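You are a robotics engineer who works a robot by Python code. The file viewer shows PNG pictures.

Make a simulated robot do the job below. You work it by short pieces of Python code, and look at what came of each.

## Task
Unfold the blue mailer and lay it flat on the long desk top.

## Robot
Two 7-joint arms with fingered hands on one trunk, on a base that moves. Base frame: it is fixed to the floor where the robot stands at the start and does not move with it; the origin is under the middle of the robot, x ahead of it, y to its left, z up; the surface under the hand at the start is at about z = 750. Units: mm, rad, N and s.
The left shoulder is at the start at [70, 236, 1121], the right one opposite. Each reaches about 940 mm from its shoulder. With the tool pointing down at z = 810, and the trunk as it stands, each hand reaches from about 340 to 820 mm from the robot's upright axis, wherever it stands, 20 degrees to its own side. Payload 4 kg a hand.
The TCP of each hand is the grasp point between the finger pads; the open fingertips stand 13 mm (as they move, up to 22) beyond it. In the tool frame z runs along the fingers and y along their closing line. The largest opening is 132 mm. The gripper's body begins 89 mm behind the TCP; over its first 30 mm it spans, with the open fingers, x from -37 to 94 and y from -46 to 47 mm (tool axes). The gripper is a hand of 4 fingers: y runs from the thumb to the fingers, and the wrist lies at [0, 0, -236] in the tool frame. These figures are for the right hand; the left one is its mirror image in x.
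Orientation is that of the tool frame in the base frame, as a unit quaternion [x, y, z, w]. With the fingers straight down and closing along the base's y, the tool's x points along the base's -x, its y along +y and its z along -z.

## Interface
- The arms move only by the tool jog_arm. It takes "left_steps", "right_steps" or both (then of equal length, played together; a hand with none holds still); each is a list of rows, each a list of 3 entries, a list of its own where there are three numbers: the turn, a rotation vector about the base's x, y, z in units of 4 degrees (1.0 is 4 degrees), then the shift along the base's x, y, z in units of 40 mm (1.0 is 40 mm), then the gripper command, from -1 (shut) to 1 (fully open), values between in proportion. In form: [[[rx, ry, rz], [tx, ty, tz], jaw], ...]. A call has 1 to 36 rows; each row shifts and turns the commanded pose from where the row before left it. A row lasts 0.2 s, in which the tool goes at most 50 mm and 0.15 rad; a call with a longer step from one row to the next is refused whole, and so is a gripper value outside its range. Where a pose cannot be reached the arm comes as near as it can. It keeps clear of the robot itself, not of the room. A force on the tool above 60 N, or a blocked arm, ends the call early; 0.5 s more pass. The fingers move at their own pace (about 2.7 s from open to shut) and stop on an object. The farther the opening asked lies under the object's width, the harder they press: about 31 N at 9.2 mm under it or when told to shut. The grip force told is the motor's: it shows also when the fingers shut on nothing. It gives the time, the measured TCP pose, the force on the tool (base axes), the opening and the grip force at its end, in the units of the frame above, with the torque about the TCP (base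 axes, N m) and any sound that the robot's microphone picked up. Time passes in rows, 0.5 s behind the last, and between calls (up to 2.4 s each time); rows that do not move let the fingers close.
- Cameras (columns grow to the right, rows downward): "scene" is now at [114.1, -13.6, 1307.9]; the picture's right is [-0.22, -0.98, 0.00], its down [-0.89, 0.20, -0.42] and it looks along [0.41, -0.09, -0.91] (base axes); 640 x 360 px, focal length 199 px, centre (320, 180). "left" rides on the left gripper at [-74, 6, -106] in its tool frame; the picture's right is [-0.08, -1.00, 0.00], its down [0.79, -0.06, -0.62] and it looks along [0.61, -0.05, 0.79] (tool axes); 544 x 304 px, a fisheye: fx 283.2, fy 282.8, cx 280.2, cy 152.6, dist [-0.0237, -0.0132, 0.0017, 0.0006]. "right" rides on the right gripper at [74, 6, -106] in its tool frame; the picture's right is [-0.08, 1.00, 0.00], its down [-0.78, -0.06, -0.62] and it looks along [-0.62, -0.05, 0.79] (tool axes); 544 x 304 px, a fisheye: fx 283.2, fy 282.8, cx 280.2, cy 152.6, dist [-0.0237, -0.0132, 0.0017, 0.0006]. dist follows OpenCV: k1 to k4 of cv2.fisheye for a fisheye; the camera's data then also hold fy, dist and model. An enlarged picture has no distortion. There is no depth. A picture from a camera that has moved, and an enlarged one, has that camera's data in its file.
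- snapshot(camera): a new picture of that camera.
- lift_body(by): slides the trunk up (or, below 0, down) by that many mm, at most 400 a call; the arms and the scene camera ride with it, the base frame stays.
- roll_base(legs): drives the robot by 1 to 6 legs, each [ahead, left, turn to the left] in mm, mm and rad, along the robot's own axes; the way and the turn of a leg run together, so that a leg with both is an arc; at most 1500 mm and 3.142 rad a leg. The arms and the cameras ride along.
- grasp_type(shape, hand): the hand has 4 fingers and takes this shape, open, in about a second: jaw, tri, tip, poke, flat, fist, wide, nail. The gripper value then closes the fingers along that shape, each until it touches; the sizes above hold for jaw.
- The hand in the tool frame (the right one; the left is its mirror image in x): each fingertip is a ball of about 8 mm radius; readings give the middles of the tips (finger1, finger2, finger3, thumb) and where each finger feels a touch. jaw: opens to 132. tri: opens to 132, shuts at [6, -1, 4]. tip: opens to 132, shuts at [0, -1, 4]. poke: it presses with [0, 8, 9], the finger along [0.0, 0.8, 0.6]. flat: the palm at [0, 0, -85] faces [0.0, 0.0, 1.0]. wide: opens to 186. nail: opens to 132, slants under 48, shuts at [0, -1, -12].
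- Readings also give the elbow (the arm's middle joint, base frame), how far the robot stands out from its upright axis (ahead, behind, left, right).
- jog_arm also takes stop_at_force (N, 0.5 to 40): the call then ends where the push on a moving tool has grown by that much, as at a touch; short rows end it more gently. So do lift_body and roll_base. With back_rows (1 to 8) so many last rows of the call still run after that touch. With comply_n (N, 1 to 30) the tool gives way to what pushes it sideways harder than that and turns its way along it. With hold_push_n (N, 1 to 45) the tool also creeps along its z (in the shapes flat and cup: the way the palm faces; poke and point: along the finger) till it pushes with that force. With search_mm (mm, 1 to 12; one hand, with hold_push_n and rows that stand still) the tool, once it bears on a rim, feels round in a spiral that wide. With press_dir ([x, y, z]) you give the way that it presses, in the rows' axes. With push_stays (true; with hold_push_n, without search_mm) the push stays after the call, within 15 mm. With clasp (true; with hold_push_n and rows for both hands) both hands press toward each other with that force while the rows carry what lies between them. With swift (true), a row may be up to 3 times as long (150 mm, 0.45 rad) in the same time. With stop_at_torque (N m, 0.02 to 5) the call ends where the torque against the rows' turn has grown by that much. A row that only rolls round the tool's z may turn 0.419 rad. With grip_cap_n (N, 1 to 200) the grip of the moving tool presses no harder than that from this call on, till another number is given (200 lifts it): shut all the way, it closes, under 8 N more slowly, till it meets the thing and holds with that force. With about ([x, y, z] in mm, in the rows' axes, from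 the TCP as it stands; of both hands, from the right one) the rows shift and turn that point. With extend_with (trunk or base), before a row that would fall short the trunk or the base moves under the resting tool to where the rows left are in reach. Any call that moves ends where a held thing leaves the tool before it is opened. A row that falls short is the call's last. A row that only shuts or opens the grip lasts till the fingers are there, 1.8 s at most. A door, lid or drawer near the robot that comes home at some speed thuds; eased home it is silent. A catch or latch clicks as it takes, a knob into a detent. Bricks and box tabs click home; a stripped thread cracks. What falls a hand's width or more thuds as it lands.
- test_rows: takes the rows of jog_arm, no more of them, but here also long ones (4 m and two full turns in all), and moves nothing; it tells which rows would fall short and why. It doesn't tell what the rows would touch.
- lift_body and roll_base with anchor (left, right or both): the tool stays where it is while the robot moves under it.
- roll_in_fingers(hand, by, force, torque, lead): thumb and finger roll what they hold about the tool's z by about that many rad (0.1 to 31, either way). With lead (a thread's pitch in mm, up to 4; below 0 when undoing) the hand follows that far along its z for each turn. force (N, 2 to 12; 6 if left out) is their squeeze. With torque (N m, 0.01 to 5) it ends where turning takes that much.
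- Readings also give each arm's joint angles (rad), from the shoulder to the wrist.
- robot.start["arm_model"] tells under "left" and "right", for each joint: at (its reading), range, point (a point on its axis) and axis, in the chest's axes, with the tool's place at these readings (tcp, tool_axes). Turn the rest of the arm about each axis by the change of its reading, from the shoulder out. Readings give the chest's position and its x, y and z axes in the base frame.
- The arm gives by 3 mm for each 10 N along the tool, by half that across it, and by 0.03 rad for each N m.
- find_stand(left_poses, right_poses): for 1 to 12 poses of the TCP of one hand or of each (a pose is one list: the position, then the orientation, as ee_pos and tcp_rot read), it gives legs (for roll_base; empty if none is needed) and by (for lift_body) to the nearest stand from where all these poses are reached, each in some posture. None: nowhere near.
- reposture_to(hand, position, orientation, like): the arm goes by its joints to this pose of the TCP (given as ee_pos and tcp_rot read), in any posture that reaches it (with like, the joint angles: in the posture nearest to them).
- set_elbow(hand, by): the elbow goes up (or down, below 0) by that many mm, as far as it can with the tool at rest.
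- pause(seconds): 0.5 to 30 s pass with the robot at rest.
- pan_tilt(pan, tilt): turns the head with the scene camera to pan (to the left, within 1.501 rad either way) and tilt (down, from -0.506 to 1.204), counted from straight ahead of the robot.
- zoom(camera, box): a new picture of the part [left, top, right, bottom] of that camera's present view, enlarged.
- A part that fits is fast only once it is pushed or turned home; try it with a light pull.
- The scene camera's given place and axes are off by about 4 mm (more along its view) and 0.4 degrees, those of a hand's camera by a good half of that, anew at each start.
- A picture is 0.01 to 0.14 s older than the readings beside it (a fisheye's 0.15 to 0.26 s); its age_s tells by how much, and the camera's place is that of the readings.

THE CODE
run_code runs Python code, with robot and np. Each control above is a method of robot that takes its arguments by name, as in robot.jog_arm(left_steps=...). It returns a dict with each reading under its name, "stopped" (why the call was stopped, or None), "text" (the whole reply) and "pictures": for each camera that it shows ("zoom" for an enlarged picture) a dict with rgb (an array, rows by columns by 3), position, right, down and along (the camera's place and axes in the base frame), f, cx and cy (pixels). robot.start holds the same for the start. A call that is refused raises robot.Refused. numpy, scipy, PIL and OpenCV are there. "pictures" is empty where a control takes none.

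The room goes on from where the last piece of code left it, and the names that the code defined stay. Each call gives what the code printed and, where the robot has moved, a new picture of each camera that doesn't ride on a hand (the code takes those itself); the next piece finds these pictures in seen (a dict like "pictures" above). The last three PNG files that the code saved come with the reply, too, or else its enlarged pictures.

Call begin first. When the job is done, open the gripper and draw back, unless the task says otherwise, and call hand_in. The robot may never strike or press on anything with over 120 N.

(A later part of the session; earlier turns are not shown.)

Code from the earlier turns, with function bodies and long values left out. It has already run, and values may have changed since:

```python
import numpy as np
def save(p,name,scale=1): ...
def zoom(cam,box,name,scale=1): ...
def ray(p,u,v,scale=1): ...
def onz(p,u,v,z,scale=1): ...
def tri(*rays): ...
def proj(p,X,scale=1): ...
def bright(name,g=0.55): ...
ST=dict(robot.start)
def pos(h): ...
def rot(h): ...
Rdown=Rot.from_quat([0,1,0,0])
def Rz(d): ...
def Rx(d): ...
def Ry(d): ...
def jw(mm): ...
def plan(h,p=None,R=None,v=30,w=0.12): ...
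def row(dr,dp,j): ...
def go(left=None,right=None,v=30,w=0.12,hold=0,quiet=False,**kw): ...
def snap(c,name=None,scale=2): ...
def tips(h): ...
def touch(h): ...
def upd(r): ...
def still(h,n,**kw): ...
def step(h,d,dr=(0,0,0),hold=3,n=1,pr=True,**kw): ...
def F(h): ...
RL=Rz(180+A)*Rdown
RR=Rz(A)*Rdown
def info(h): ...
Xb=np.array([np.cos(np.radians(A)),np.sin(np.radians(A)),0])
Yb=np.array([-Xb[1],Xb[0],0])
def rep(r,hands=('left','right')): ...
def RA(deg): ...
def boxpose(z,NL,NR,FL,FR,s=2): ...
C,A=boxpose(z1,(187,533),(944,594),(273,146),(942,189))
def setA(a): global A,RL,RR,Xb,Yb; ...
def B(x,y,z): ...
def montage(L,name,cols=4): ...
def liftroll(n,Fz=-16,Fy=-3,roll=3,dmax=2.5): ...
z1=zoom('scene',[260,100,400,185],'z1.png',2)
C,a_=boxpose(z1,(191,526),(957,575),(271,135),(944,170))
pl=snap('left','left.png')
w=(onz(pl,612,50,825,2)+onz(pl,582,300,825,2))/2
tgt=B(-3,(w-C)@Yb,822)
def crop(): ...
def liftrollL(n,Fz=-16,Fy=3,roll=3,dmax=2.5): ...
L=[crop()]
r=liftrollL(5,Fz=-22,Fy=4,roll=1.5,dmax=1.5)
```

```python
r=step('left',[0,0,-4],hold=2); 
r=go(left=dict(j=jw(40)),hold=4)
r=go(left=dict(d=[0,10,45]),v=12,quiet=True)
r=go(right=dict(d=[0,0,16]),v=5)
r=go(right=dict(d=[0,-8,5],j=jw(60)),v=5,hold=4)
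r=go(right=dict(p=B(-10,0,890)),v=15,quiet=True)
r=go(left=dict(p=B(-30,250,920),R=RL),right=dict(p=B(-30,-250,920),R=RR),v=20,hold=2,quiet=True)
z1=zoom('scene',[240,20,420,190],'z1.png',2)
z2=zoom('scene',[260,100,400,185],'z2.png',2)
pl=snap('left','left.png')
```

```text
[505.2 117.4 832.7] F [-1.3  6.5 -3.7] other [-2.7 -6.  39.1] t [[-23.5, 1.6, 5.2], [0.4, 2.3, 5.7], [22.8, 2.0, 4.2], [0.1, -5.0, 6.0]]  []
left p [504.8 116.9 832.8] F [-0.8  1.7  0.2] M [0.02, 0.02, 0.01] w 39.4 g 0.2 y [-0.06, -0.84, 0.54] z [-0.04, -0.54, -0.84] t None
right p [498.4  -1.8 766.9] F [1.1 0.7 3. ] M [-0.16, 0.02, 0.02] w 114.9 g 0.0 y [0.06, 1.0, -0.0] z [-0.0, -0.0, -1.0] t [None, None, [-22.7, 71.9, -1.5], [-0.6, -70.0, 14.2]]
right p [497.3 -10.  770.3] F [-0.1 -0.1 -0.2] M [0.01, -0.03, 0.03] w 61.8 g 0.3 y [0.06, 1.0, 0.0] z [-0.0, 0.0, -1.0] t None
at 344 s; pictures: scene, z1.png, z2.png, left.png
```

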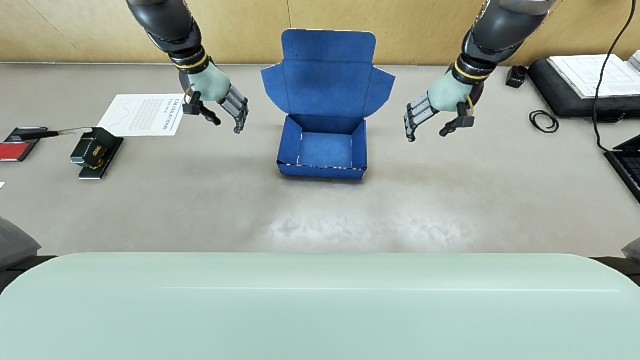

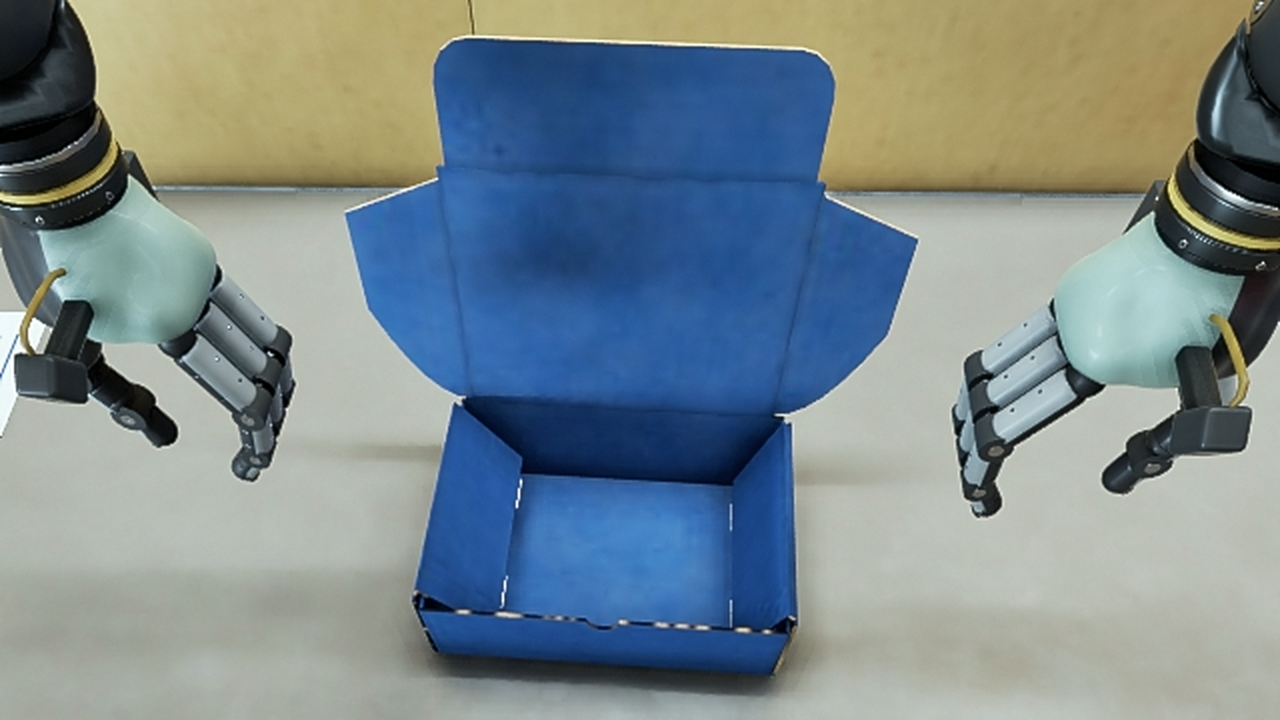

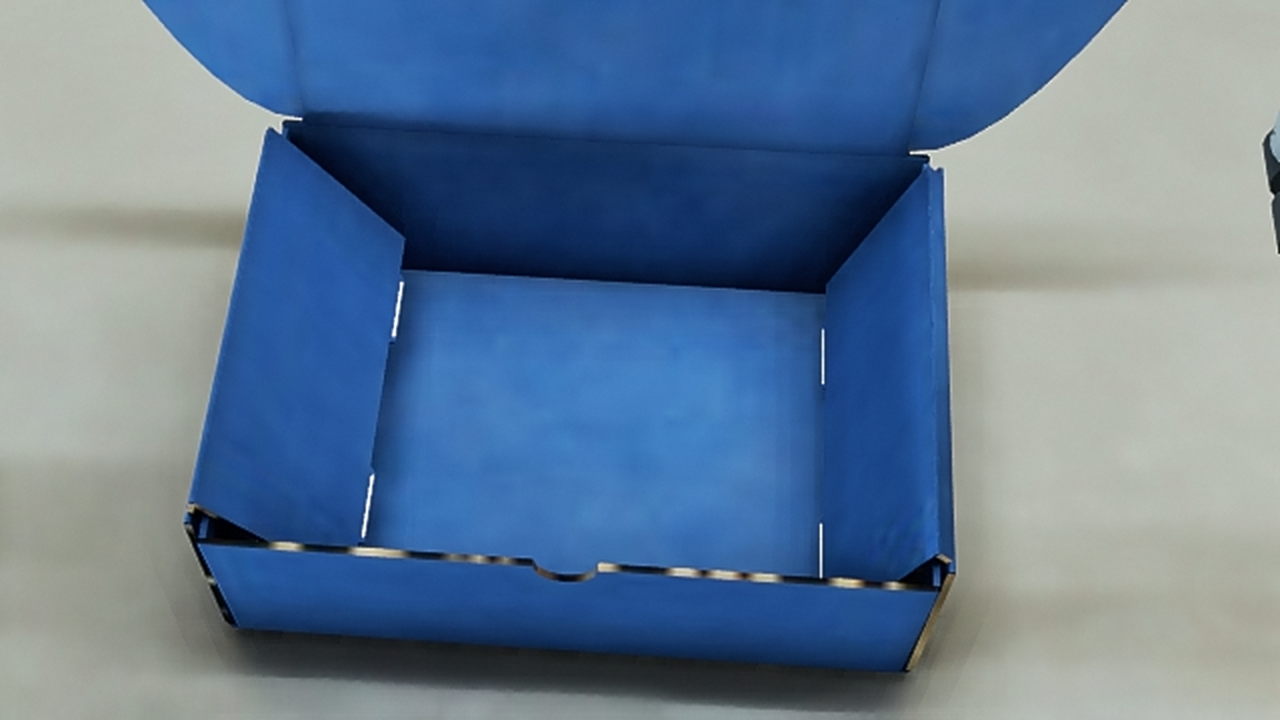

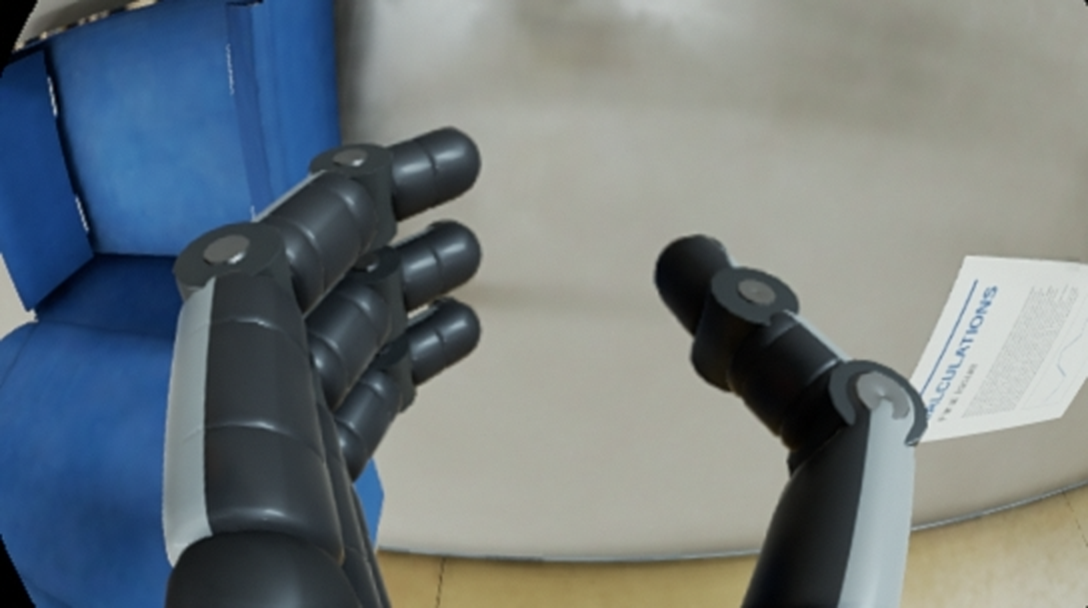

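```python
C,a_=boxpose(z2,(186,523),(955,573),(265,135),(944,170)); setA(a_)
C=C+Yb*3
RL90=Rz(90+A)*Rdown; RR90=Rz(90+A)*Rdown
r=go(left=dict(p=B(-8,5,900),R=RL90,j=jw(100)),v=20,hold=2,quiet=True)
r=go(left=dict(p=B(-5,5,775)),v=15,stop_at_force=3)
r=go(left=dict(d=[0,0,-14]),v=2,stop_at_force=3,quiet=True)
r=still('left',8,hold_push_n=22,push_stays=True);rep(r,['left'])
r=go(right=dict(p=B(-3,-128-36,860),R=RR,j=jw(60)),v=20,hold=2)
pr=snap('right','right.png')
z1=zoom('scene',[300,100,400,185],'z1.png',2)
```

```text
[array([421.1, 125.3, 825. ]), array([ 402. , -132.6,  825. ]), array([596.5, 112.5, 825. ]), array([ 579.1, -147. ,  825. ])] [499.7 -10.4 825. ] -4.03891014989034
left p [492.8   0.9 775.4] F [-0.8  0.7  0.4] M [-0.02, -0.02, 0.0] w 100.0 g 0.1 y [-1.0, 0.07, -0.0] z [0.0, 0.0, -1.0] t None
left p [495.4   0.9 766. ] F [ 1.   1.8 18.8] M [-0.03, 0.51, -0.01] w 98.8 g 0.1 y [-1.0, 0.07, 0.01] z [-0.01, 0.0, -1.0] t [[-23.0, 62.1, 13.2], [-0.1, 61.8, 13.1], [23.1, 62.5, 13.9], [-0.2, -65.5, 11.7]]
right p [ 483.  -169.1  861.7] F [ 0.2  0.  -0.1] M [0.0, 0.01, -0.03] w 60.5 g 0.0 y [0.07, 1.0, 0.0] z [0.0, -0.0, -1.0] t None
at 360 s; pictures: scene, right.png, z1.png
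```

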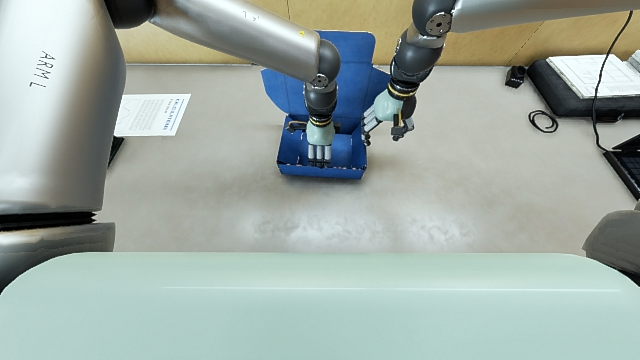

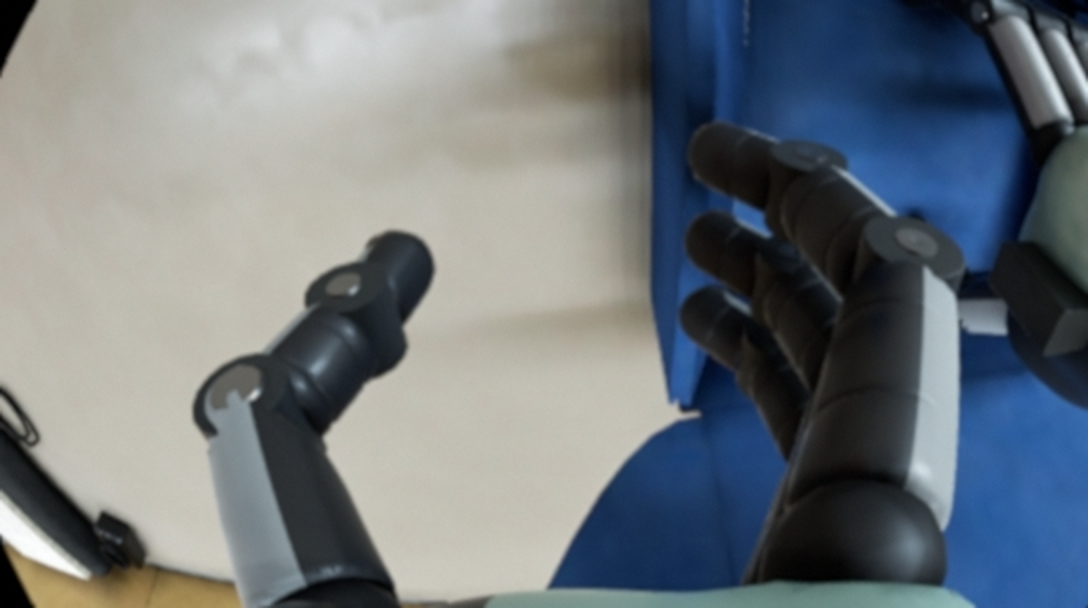

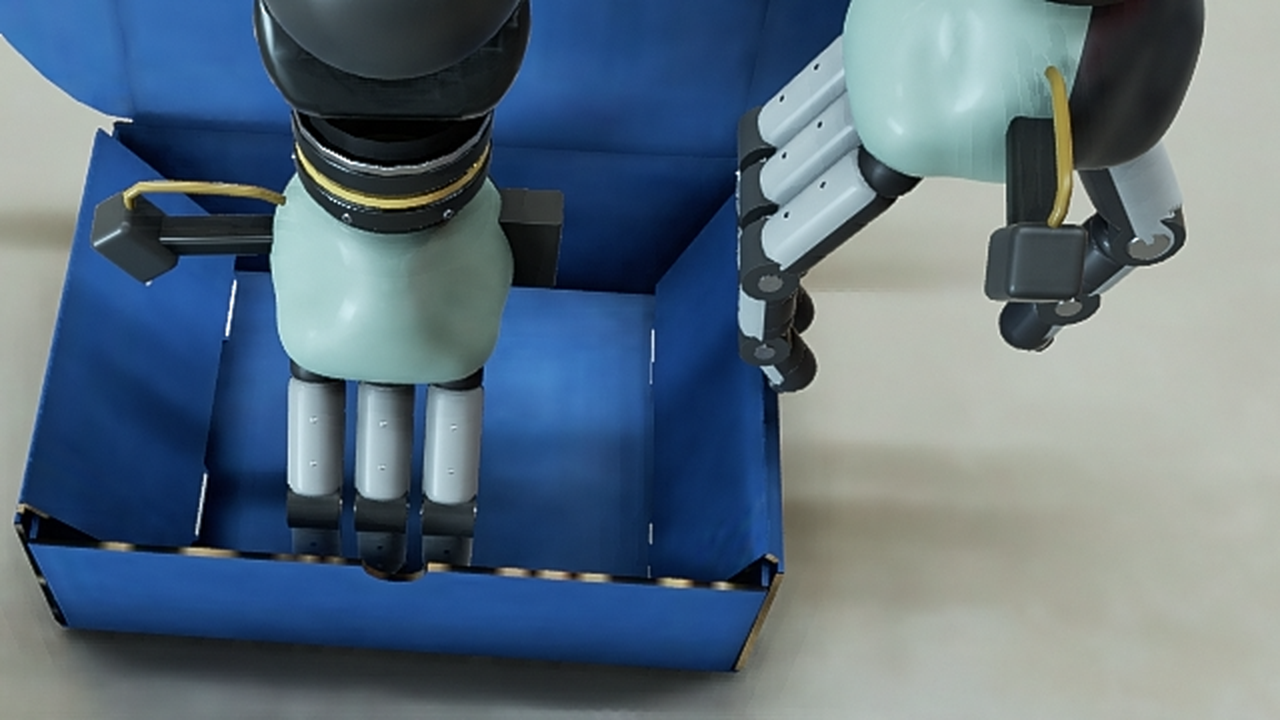

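```python
def bc(p): 
    d=np.array(p)-C; return np.array([d@Xb,d@Yb,p[2]])
def tipto(h,tgt,R=None,idx=1,**kw):
    R=rot(h) if R is None else R
    p=np.array(tgt)-R.apply(np.array(ST[h+'_fingertips'][idx],float))
    return go(**{h:dict(p=p,R=R)},**kw)
r=tipto('right',B(-3,-108,850),RA(10)*RR,v=10,quiet=True,hold=1)
r=tipto('right',B(-3,-108,833.5),v=6,quiet=True,hold=2)
print(bc(tips('right')[1]))
def crop(box=[335,140,395,185],sl=slice(100,540)):
    z=robot.zoom(camera='scene',box=box)['pictures']['zoom']['rgb']
    im=(255*(z/255.)**0.7).astype(np.uint8)
    return im[:,sl]
L=[]
for i in range(14):
    r=step('right',Yb*-2,hold=2); print('   ',bc(tips('right')[1]))
    if i%3==1: L.append(crop())
    if abs(F('right')[1])>12: break
L.append(crop())
montage(L,'m.png',3)
```

```text
[  -2.8 -109.   834.4]
[ 485.8 -155.7  833.9] F [-0.3 -0.3  0.1] other [ 0.5  2.1 21.8] t None  []
    [  -3.4 -110.2  835.4]
[ 486.2 -158.5  832.6] F [-0.4  0.1  0.2] other [ 0.8  1.9 21.9] t None  []
    [  -2.8 -112.9  834.1]
[ 486.3 -159.3  833.1] F [ 0.2  0.7 -0.1] other [ 1.5  1.5 21.6] t None  []
    [  -2.6 -113.7  834.6]
[ 485.3 -161.7  833.1] F [-0.2  1.   0.5] other [ 1.3  1.7 21.9] t [None, [-0.4, 33.7, 9.9], [-22.6, 32.2, 9.9], None]  []
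    [  -3.5 -116.2  834.7]
[ 486.1 -162.2  832.4] F [0.5 2.2 1.3] other [ 1.8  1.2 21.9] t [[23.0, 33.1, 10.2], [0.6, 33.8, 9.9], [-22.6, 34.4, 10.0], None]  []
    [  -2.6 -116.6  834. ]
[ 485.9 -164.9  834.3] F [-0.4  2.9  3.2] other [ 2.2  0.7 21.7] t [[23.1, 35.0, 11.5], [0.0, 36.1, 11.0], [-22.4, 35.3, 10.4], None]  []
    [  -2.7 -119.4  836.1]
[ 486.4 -165.7  834.5] F [0.5 2.9 3.9] other [ 2.   0.8 21.2] t [[24.1, 36.5, 13.0], [0.6, 36.2, 12.6], [-22.4, 36.7, 13.0], None]  []
    [  -1.3 -121.6  836.2]
[ 485.6 -167.5  835.2] F [-0.5  3.4  4.8] other [ 0.8  0.9 21.7] t [[24.0, 38.5, 12.4], [0.7, 38.2, 13.4], [-21.5, 37.8, 13.4], None]  []
    [  -3.2 -121.7  837.1]
[ 486.4 -168.2  834.7] F [-1.4  4.4  5.5] other [ 0.7  0.1 21.5] t [[23.6, 40.3, 13.8], [1.1, 39.6, 13.8], [-21.9, 39.5, 14.5], None]  []
    [  -2.9 -121.9  836.4]
[ 486.7 -169.9  835.5] F [-1.4  7.   5.9] other [-0.1 -0.  21.5] t [[24.3, 40.5, 14.9], [3.6, 37.1, 13.6], [-22.3, 38.6, 13.7], None]  []
    [  -0.9 -125.8  837.8]
[ 485.9 -172.1  836.2] F [-1.9  6.8  6.9] other [-0.1  0.1 21.1] t [[23.7, 40.4, 14.6], [3.9, 38.3, 13.5], [-22.3, 37.4, 13.6], None]  []
    [  -2.3 -127.   838.9]
[ 487.1 -175.6  836.7] F [-0.3  4.2  7.3] other [-0.1  0.4 21.9] t [[21.6, 38.2, 13.6], [0.6, 38.3, 13.6], [-23.9, 37.4, 13.5], None]  []
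    [  -0.6 -130.4  839.4]
[ 486.8 -179.9  836.5] F [-2.   2.   8.1] other [ 0.4  1.2 21.3] t [[22.8, 38.1, 13.8], [1.8, 37.9, 14.2], [-24.2, 38.4, 14.7], None]  []
    [  -0.5 -136.3  838.3]
[ 486.  -181.7  836.8] F [-1.5  1.2  7.9] other [ 0.5  1.  21.5] t [[22.3, 39.9, 13.1], None, [-24.2, 39.1, 13.7], None]  []
    [  -2.  -136.5  838.6]
at 376 s; pictures: scene, m.png
```

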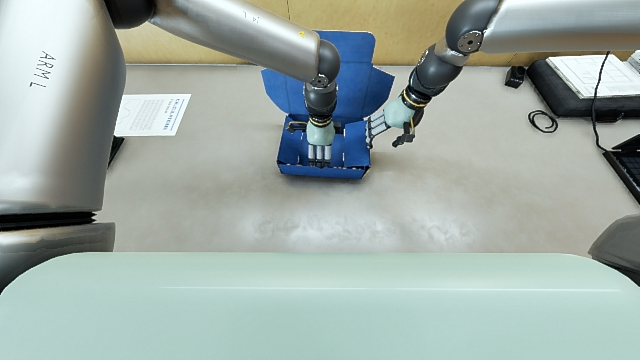

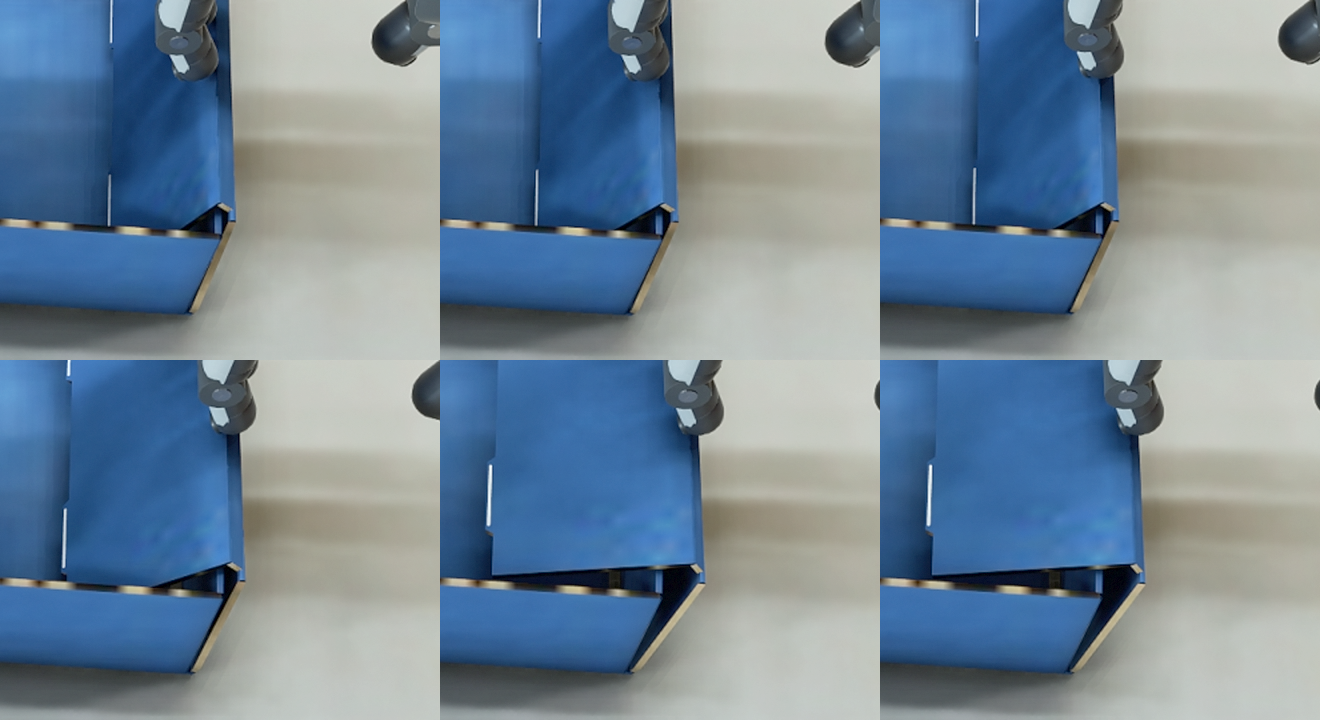

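```python
L=[]
def arcpt(th,sg=-1,inn=6,up=8.5):
    t=np.radians(th); return np.array([sg*(129+79.5*np.sin(t)-inn),751.5+79.5*np.cos(t)+up])
prev=arcpt(10)
for th in range(14,60,4):
    p=arcpt(th); d=p-prev; prev=p
    f=F('right'); dz=np.clip((f[2]-4)*0.2,0,1.0)
    T=tips('right')[1]
    r=step('right',Yb*d[0]+[0,0,d[1]+dz],dr=Xb*2,hold=2,about=(T-pos('right')).tolist()); print('   ',th,bc(tips('right')[1]),p)
    if th%8==2: L.append(crop([335,135,405,185]))
    if np.linalg.norm(F('right'))>14: break
montage(L,'m.png',3)
```

```text
[ 486.2 -187.4  833.6] F [-0.8  0.2  8.5] other [-0.3  1.4 21. ] t [[22.7, 39.3, 13.8], [-1.4, 38.9, 14.0], [-25.5, 39.6, 14.2], None]  []
    14 [  -1.6 -142.3  836.9] [-142.2  837.1]
[ 485.1 -192.7  831.3] F [-1.1  0.3  5.5] other [-0.1  1.8 21.4] t [[23.1, 38.6, 15.3], [-2.1, 38.5, 14.0], [-25.3, 38.7, 13.3], None]  []
    18 [  -2.3 -147.7  835.6] [-147.6  835.6]
[ 484.5 -197.   829.1] F [ 0.1 -1.8  7. ] other [-0.1  2.2 21.4] t [[20.2, 37.8, 14.5], [-2.0, 38.9, 14.2], [-25.7, 38.2, 14.3], None]  []
    22 [  -1.7 -152.9  834.9] [-152.8  833.7]
[ 484.7 -202.1  824.9] F [-0.4 -1.7  6.5] other [ 0.1  2.2 21.3] t [[20.9, 37.2, 14.7], [-2.3, 38.5, 14.2], [-27.3, 38.7, 14.3], None]  []
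    26 [  -1.2 -157.1  832.3] [-157.9  831.5]
[ 483.7 -206.8  821.4] F [-0.7 -2.1  5.9] other [ 0.   2.4 21.5] t [[23.9, 39.3, 14.2], None, [-26.3, 40.0, 14.0], None]  []
    30 [  -1.7 -161.7  830.7] [-162.8  828.8]
[ 483.6 -212.6  817.8] F [ 0.  -2.3  5. ] other [-0.1  2.2 22.1] t [[22.9, 38.7, 15.4], None, [-26.9, 39.7, 13.6], None]  []
    34 [  -1.8 -168.9  827. ] [-167.5  825.9]
[ 483.4 -216.   813.3] F [-1.9 -4.1  7.3] other [ 0.3  2.2 21.7] t [[22.6, 37.9, 13.9], None, [-26.5, 38.9, 13.5], None]  []
    38 [  -1.9 -172.6  823.6] [-171.9  822.6]
[ 483.6 -220.2  808.1] F [-0.6 -4.1  6.7] other [ 0.3  1.7 21.9] t [[21.5, 38.7, 15.0], [-2.4, 39.6, 13.7], [-25.9, 39.0, 14.3], None]  []
    42 [  -1.4 -177.2  819.8] [-176.2  819.1]
[ 481.7 -223.6  805.2] F [-1.4 -4.5  6.3] other [-0.1  2.1 21.9] t [[22.0, 39.0, 14.1], [-2.3, 39.1, 14.1], [-28.1, 40.1, 12.3], None]  []
    46 [  -3.1 -181.1  818. ] [-180.2  815.2]
[ 482.5 -227.   801.1] F [-1.9 -4.   5.4] other [ 0.2  2.4 22.2] t [[22.6, 40.3, 13.7], [-2.0, 40.3, 14.5], [-24.9, 40.3, 14.0], None]  []
    50 [  -2.  -184.1  816.1] [-183.9  811.1]
[ 482.8 -230.6  794.4] F [-4.1 -5.1  5.6] other [ 0.9  2.2 21.5] t [[20.8, 38.8, 14.2], [-2.2, 39.1, 15.1], [-25.9, 38.8, 13.8], None]  []
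    54 [  -1.3 -188.5  810.5] [-187.3  806.7]
[ 483.3 -233.4  788.8] F [-3.4 -5.   4.8] other [ 0.5  2.  21.5] t [None, [-2.1, 38.8, 14.5], [-26.2, 39.7, 13.8], None]  []
    58 [  -0.6 -193.9  805.8] [-190.4  802.1]
at 386 s; pictures: scene, m.png
```

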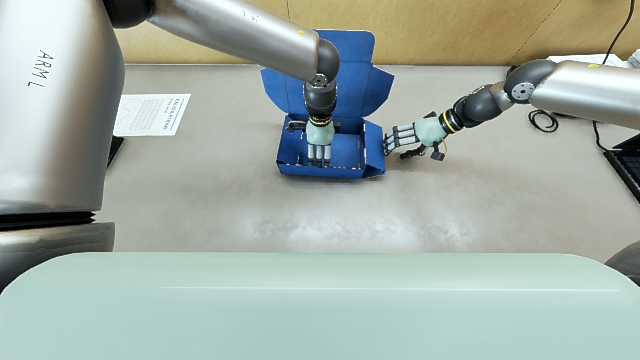

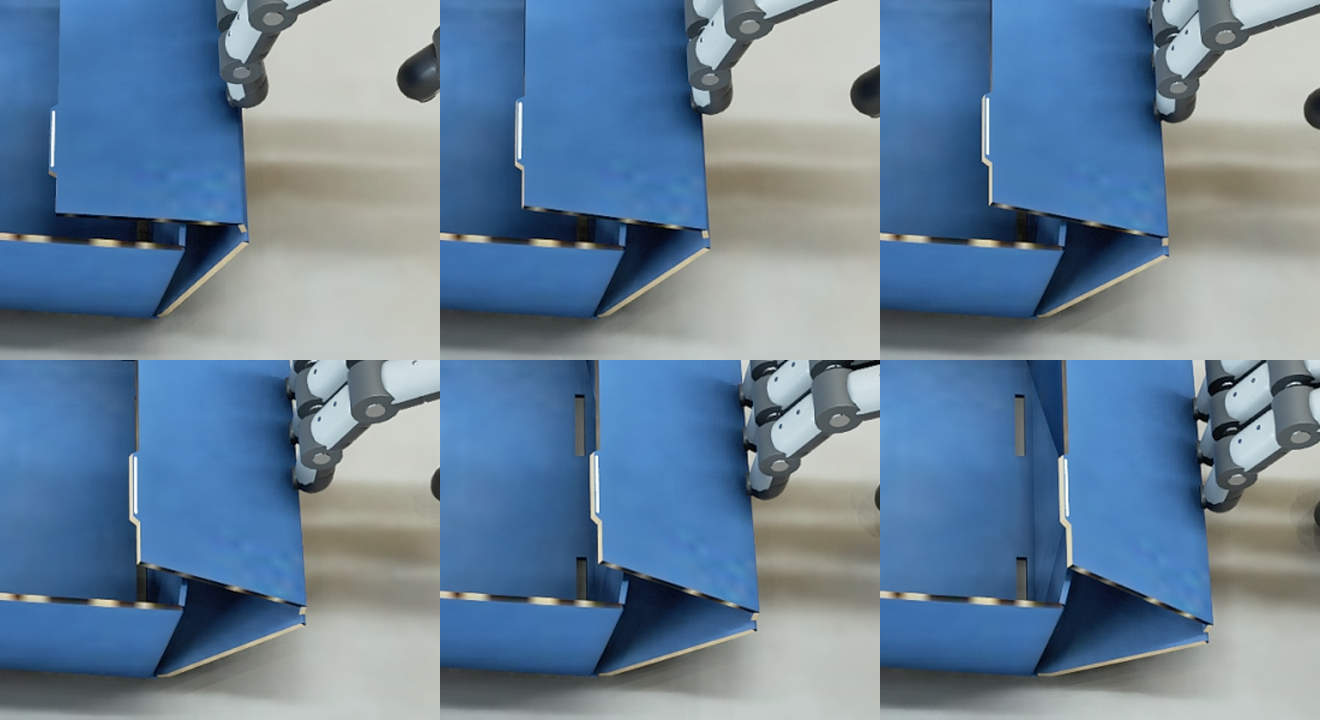

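```python
print(tips('right'))
r=go(right=dict(d=[0,0,25]),v=10,quiet=True)
r=tipto('right',B(-3,-194,825),RA(12)*RR,v=10,quiet=True,hold=1)
z1=zoom('scene',[330,110,420,190],'z1.png',2)
r=go(right=dict(d=[0,0,-25]),v=2,stop_at_force=1.5)
print(bc(tips('right')[1]))
L=[]
for i in range(7):
    r=step('right',Yb*-1.3+[0,0,-5],hold=2); print('   ',bc(tips('right')[1]),tips('right')[3][2])
    if i%2==0:L.append(crop([335,135,405,185]))
    if np.linalg.norm(F('right'))>8 or tips('right')[3][2]<766: break
L.append(crop([335,135,405,185]))
montage(L,'m.png',3)
```

```text
[[ 462.3 -198.5  805.3]
 [ 485.7 -200.8  805.8]
 [ 508.3 -201.6  805.8]
 [ 481.9 -265.3  763.8]]
right p [ 479.9 -239.7  796.3] F [-0.3  0.6 -1. ] M [-0.01, -0.02, 0.01] w 60.3 g 0.0 y [0.07, 0.98, 0.21] z [0.02, 0.21, -0.98] t None
[  -3.6 -194.1  799. ]
[ 481.1 -241.8  792.5] F [-0.3 -0.1  0.1] other [-0.2  1.4 22.8] t None  []
    [  -2.2 -196.1  795.2] 781.3182389270655
[ 480.5 -241.1  787.3] F [-0.3 -2.9  3.8] other [ 0.4  2.4 21.8] t [[23.3, 54.4, -4.9], [-0.1, 53.6, -5.7], [-22.5, 53.3, -4.4], None]  []
    [  -3.7 -197.7  790.5] 775.8016695842604
[ 479.2 -244.5  784.6] F [ 0.1 -6.1  5.9] other [ 0.3  2.5 22.1] t [[22.7, 53.8, -5.0], [0.3, 54.3, -4.9], [-23.1, 54.1, -4.6], None]  []
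    [  -3.3 -200.4  787.5] 772.8691841008788
at 394 s; pictures: scene, z1.png, m.png
```

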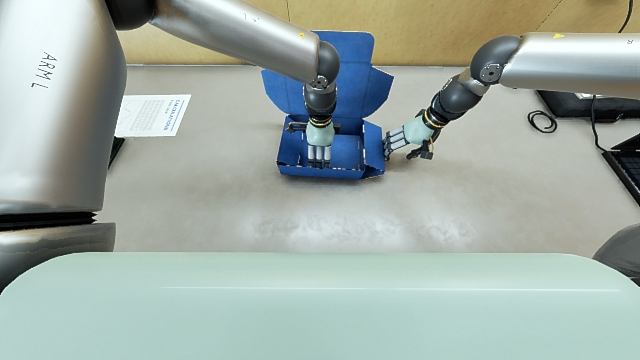

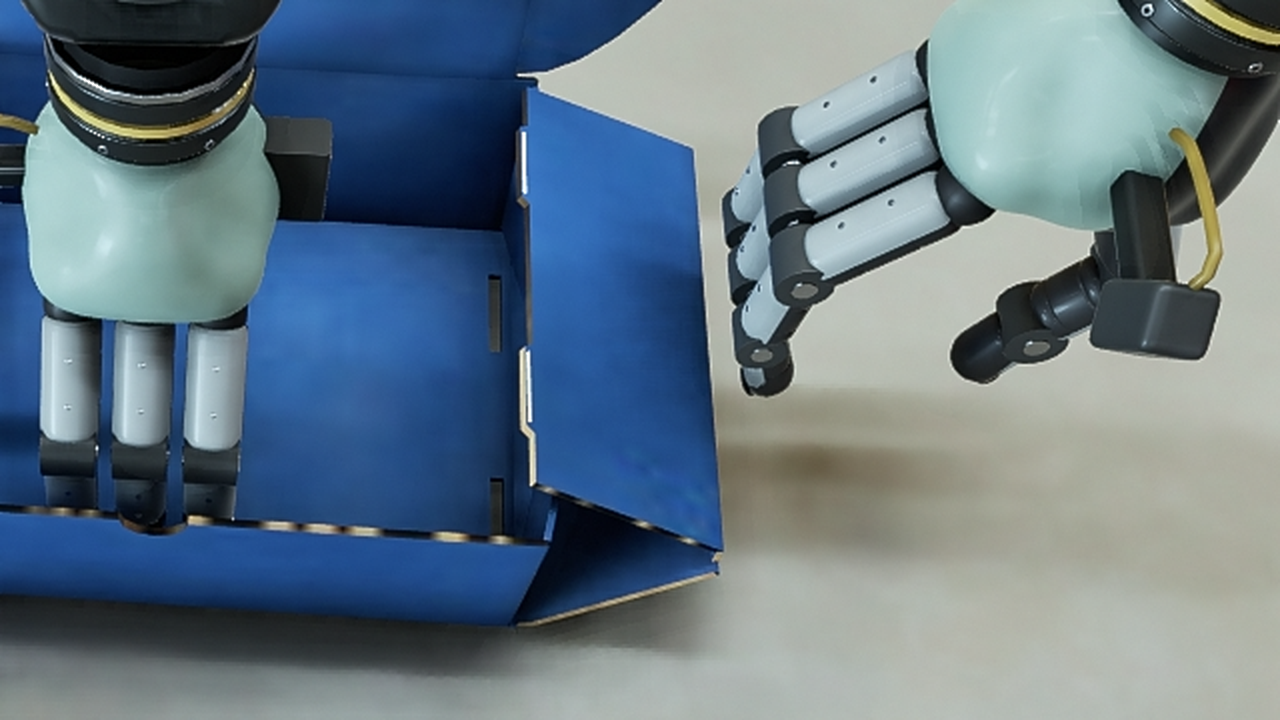

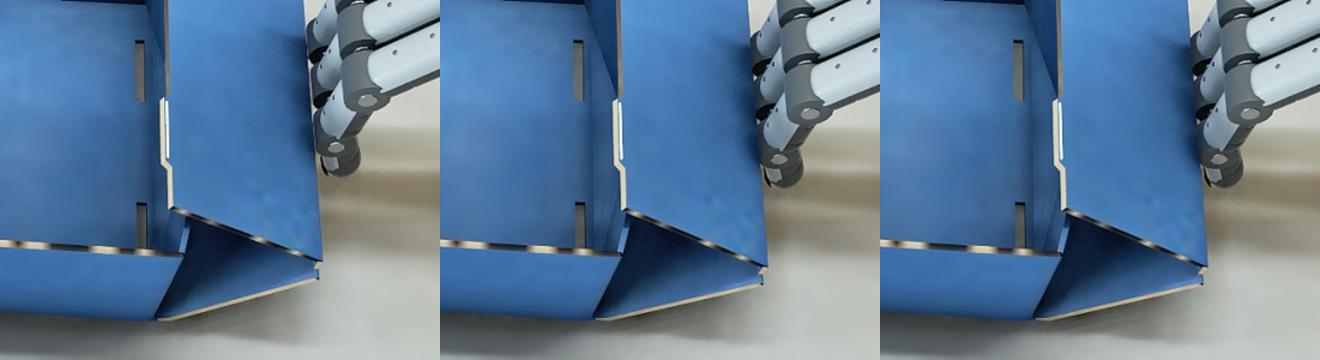

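```python
r=go(right=dict(d=[0,-6,45]),v=10,quiet=True)
z1=zoom('scene',[330,110,420,190],'z1.png',2)
def onx(p,u,v,xb,s=2):
    o,d=ray(p,u,v,s); t=(xb-(o-C)@Xb)/(d@Xb); return bc(o+t*d)
for n,a,x in [('H0',(517,624),-89),('H1',(719,573),-89),('H2',(722,552),-84),('edge',(535,486),-83),('H2far',(693,149),84),('edgefar',(528,88),83)]:
    print(n,onx(z1,*a,x))
```

```text
H0 [ -89.  -129.9  754.3]
H1 [ -89.  -187.5  799. ]
H2 [ -84.  -187.4  804.2]
edge [ -83.  -120.7  835.9]
H2far [  84.  -188.1  807.4]
edgefar [  83.  -122.7  834.6]
at 395 s; pictures: scene, z1.png
```

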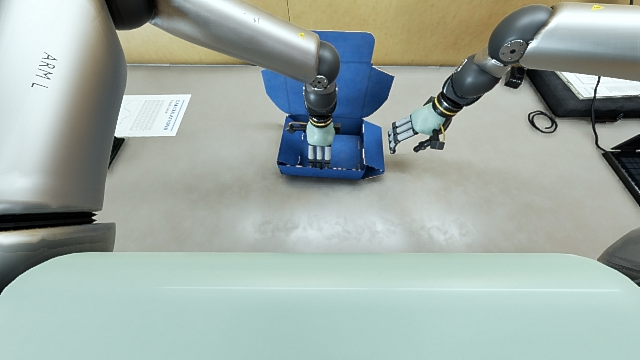

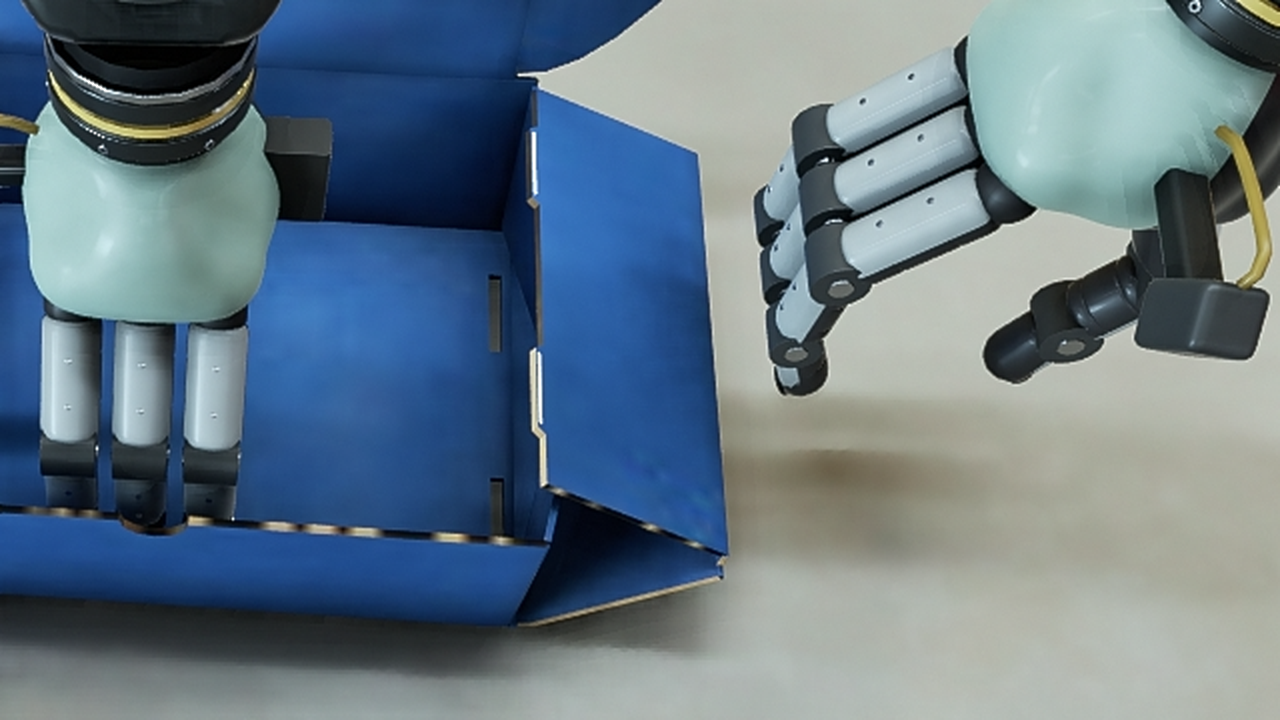

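```python
r=tipto('right',B(-3,-175,835),v=10,quiet=True,hold=1)
def pol(rad,deg,sg=-1): return (sg*(129+rad*np.sin(np.radians(deg))),751.5+rad*np.cos(np.radians(deg)))
r=tipto('right',B(-3,*pol(82,33)),v=4,hold=2)
L=[]
for a in range(38,66,5):
    r=tipto('right',B(-3,*pol(81,a)),v=4,hold=2); 
    L.append(crop([335,135,405,185]))
    if np.linalg.norm(F('right'))>8: break
montage(L,'m.png',3)
```

```text
right p [ 481.5 -218.1  816.7] F [-0.1  0.2 -0.1] M [-0.02, 0.01, 0.03] w 60.5 g 0.0 y [0.07, 0.98, 0.21] z [0.02, 0.21, -0.98] t None
right p [ 480.4 -223.7  814.8] F [-0.2 -0.2  1.3] M [0.03, -0.01, -0.05] w 60.5 g 0.1 y [0.07, 0.98, 0.21] z [0.02, 0.21, -0.98] t [None, [-0.1, 38.9, 14.3], None, None]
right p [ 483.  -229.9  807.9] F [-0.6 -0.6  1.3] M [0.07, -0.01, 0.0] w 60.5 g 0.1 y [0.07, 0.98, 0.21] z [0.02, 0.21, -0.98] t [None, None, [-23.7, 38.1, 13.6], None]
right p [ 479.6 -233.3  800.1] F [ 0.5 -2.7  2.2] M [0.09, -0.06, -0.05] w 59.7 g 0.1 y [0.07, 0.97, 0.21] z [0.02, 0.21, -0.98] t [[23.4, 37.5, 14.1], [0.0, 36.1, 14.4], [-23.4, 38.0, 13.1], None]
right p [ 480.  -238.4  799.1] F [-0.3 -2.6  2.1] M [0.08, -0.02, 0.0] w 60.7 g 0.0 y [0.07, 0.97, 0.21] z [0.02, 0.21, -0.98] t [None, [-1.1, 38.2, 15.1], [-23.2, 39.6, 14.8], None]
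right p [ 481.4 -241.9  789.9] F [-0.4 -0.1  0.6] M [0.04, -0.07, 0.0] w 61.3 g 0.0 y [0.07, 0.98, 0.21] z [0.02, 0.21, -0.98] t None
right p [ 482.7 -247.9  785.6] F [-0.2 -0.5  0.3] M [0.04, -0.01, -0.02] w 60.7 g 0.0 y [0.07, 0.98, 0.21] z [0.02, 0.21, -0.98] t [None, [-2.7, 42.2, 11.5], [-26.5, 40.9, 12.3], None]
at 405 s; pictures: scene, m.png
```

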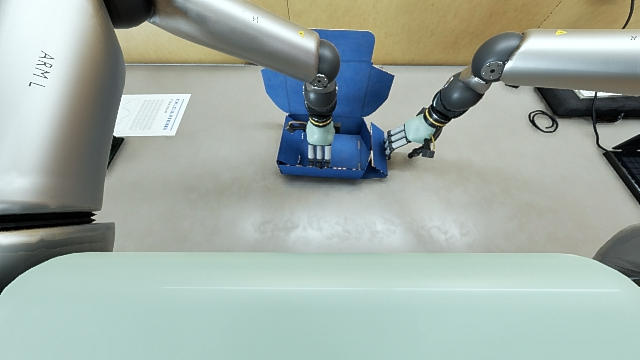

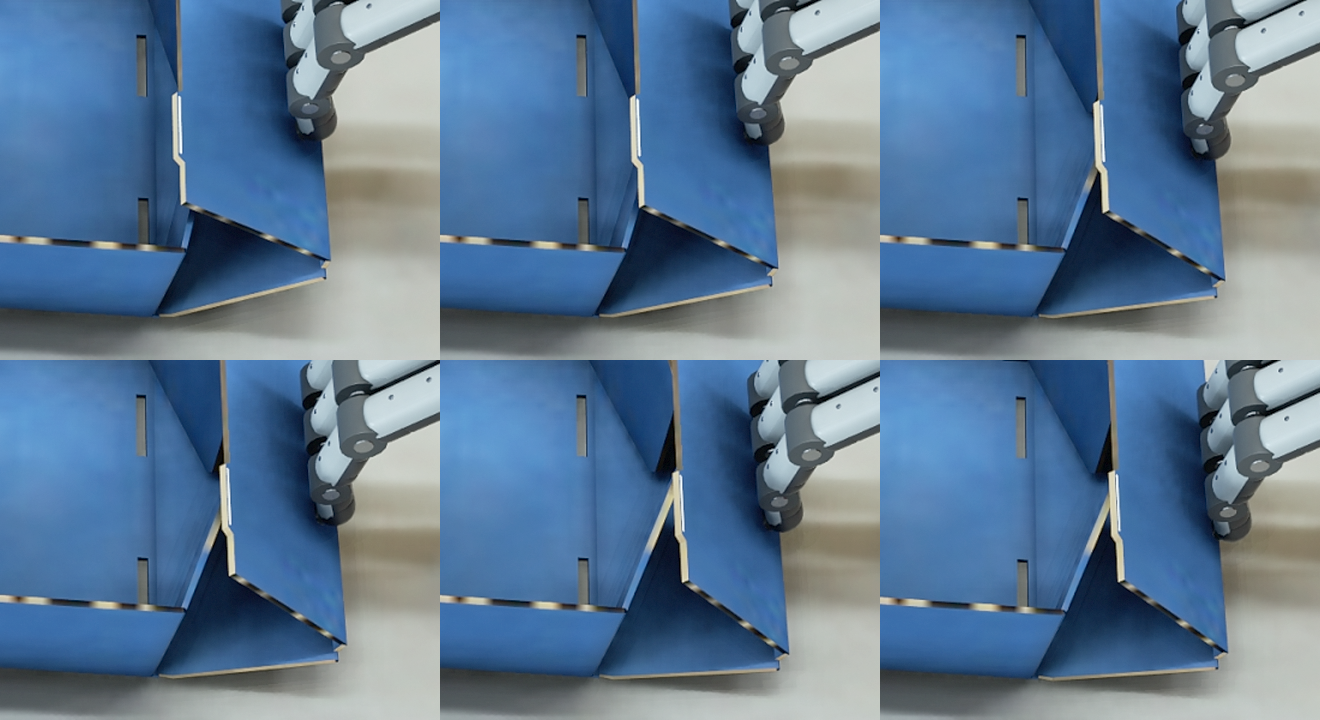

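```python
r=go(right=dict(d=[0,-12,30]),v=10,quiet=True)
r=go(right=dict(p=B(-40,-200,900),R=RR),v=15,quiet=True,hold=1)
z1=zoom('scene',[330,110,420,190],'z1.png',2)
pr=snap('right','right.png')
```

```text
at 408 s; pictures: scene, z1.png, right.png
```

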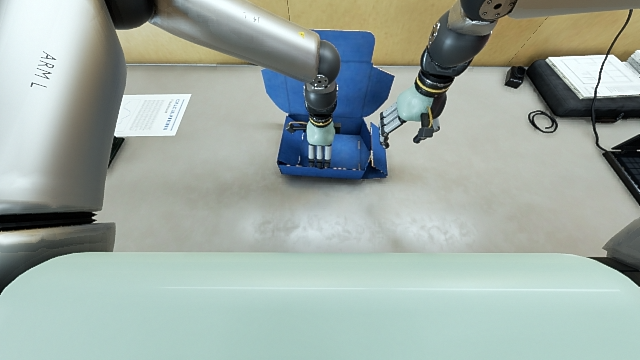

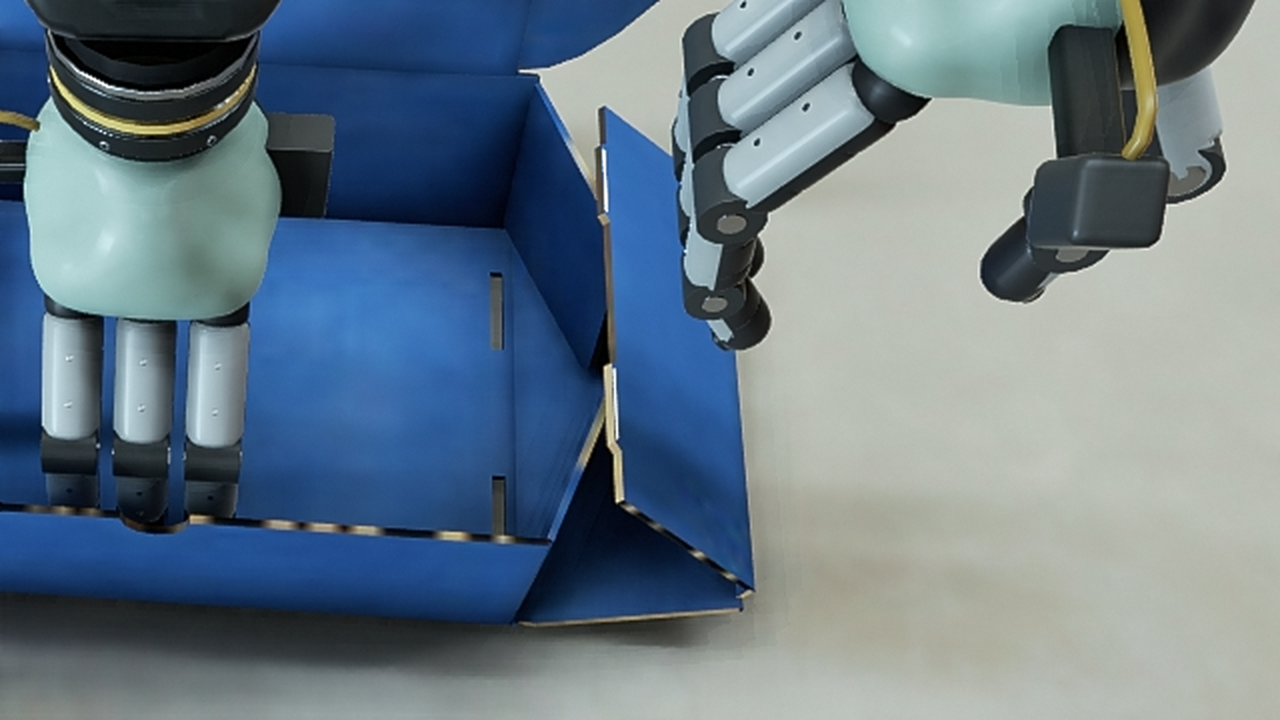

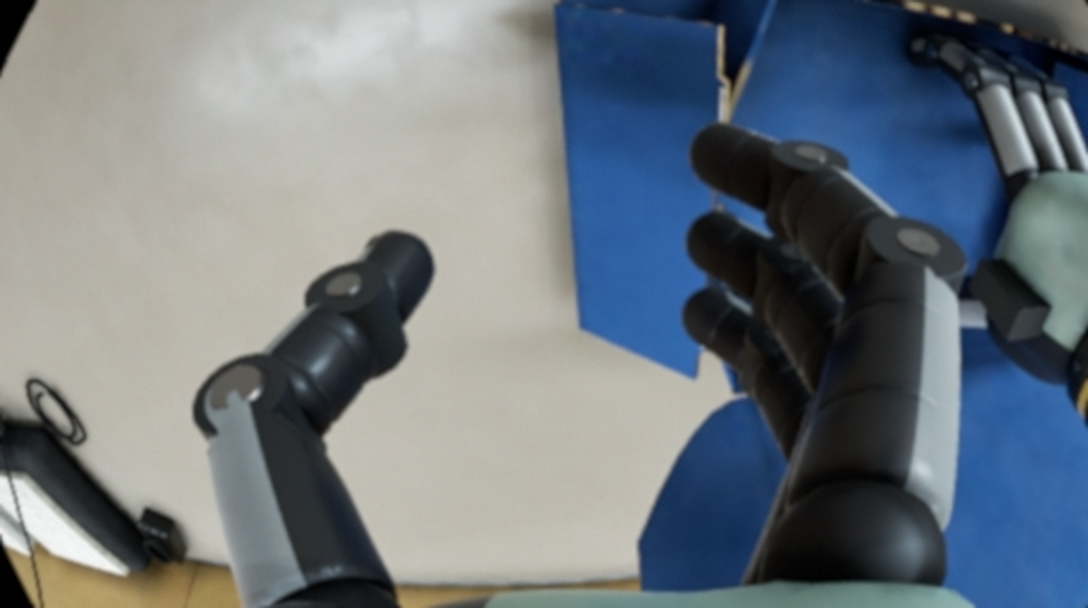

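```python
for n,a,x in [('H0',(519,624),-89),('H1',(742,609),-89),('H2',(753,591),-84),('edge',(621,501),-83),('edgefar',(603,107),83)]:
    print(n,onx(z1,*a,x))
r=tipto('right',B(-3,-126,850),RR,v=15,quiet=True,hold=1)
r=tipto('right',B(-3,-126,810),v=10,hold=1,stop_at_force=3)
L=[]
BOX=[335,125,435,190]
for y,z in [(-145,810),(-160,810),(-175,810),(-190,811),(-205,812),(-222,810),(-238,803),(-252,792),(-262,779)]:
    r=tipto('right',B(-3,y,z),v=5,hold=1); 
    L.append(crop(BOX))
    if np.linalg.norm(F('right'))>9: break
montage(L,'m.png',3)
```

```text
H0 [ -89.  -130.5  752.9]
H1 [ -89.  -201.8  774.1]
H2 [ -84.  -204.7  778.1]
edge [ -83.  -148.5  828.7]
edgefar [  83.  -150.7  825.8]
right p [ 484.7 -167.2  814.8] F [-0.1  0.2 -0.1] M [0.02, -0.04, 0.01] w 60.8 g 0.1 y [0.07, 1.0, -0.0] z [-0.0, -0.0, -1.0] t None
right p [ 486.7 -191.4  816.3] F [0.2 0.7 0.6] M [0.03, 0.02, -0.02] w 61.0 g 0.0 y [0.07, 1.0, 0.0] z [0.0, 0.0, -1.0] t [[26.7, 33.3, 5.0], None, None, None]
right p [ 481.5 -204.9  814.3] F [0.7 1.9 0.5] M [-0.02, 0.04, -0.01] w 61.0 g 0.0 y [0.07, 1.0, 0.0] z [0.0, 0.0, -1.0] t [[27.7, 32.2, 6.5], None, None, None]
right p [ 484.3 -221.1  814.4] F [-0.8  1.7 -0.2] M [-0.02, -0.02, -0.02] w 60.9 g 0.1 y [0.07, 1.0, 0.0] z [0.0, 0.0, -1.0] t [[25.1, 31.7, 3.0], None, None, None]
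right p [ 479.4 -233.2  816.3] F [0.9 0.2 0.2] M [0.0, 0.0, -0.01] w 60.7 g 0.0 y [0.07, 1.0, 0.0] z [0.0, 0.0, -1.0] t [[23.2, 30.9, 3.9], None, None, None]
right p [ 481.5 -250.   817.9] F [-0.2  0.6 -0.3] M [-0.01, -0.02, 0.01] w 61.0 g 0.1 y [0.07, 1.0, 0.0] z [0.0, 0.0, -1.0] t [[22.5, 30.5, 6.9], None, None, None]
right p [ 478.8 -265.1  814.7] F [0.7 0.7 0.6] M [0.01, 0.01, -0.01] w 61.0 g 0.1 y [0.07, 1.0, 0.0] z [0.0, 0.0, -1.0] t [[22.8, 30.9, 7.3], None, None, None]
right p [ 480.5 -282.8  808.1] F [-0.2  0.   0. ] M [0.0, -0.02, 0.0] w 60.8 g 0.0 y [0.07, 1.0, 0.0] z [0.0, 0.0, -1.0] t [[22.5, 32.3, 9.8], None, None, None]
right p [ 476.7 -296.8  796.1] F [-0.6  0.6  0.6] M [-0.01, -0.02, -0.02] w 60.9 g 0.2 y [0.07, 1.0, 0.0] z [0.0, 0.0, -1.0] t [[24.4, 36.3, 12.6], None, None, None]
right p [ 476.2 -306.6  785.7] F [-0.2  1.1  0.9] M [0.03, 0.03, 0.03] w 60.9 g 0.1 y [0.07, 1.0, 0.0] z [0.0, 0.0, -1.0] t [None, [2.3, 39.0, 14.7], None, None]
at 423 s; pictures: scene, m.png
```

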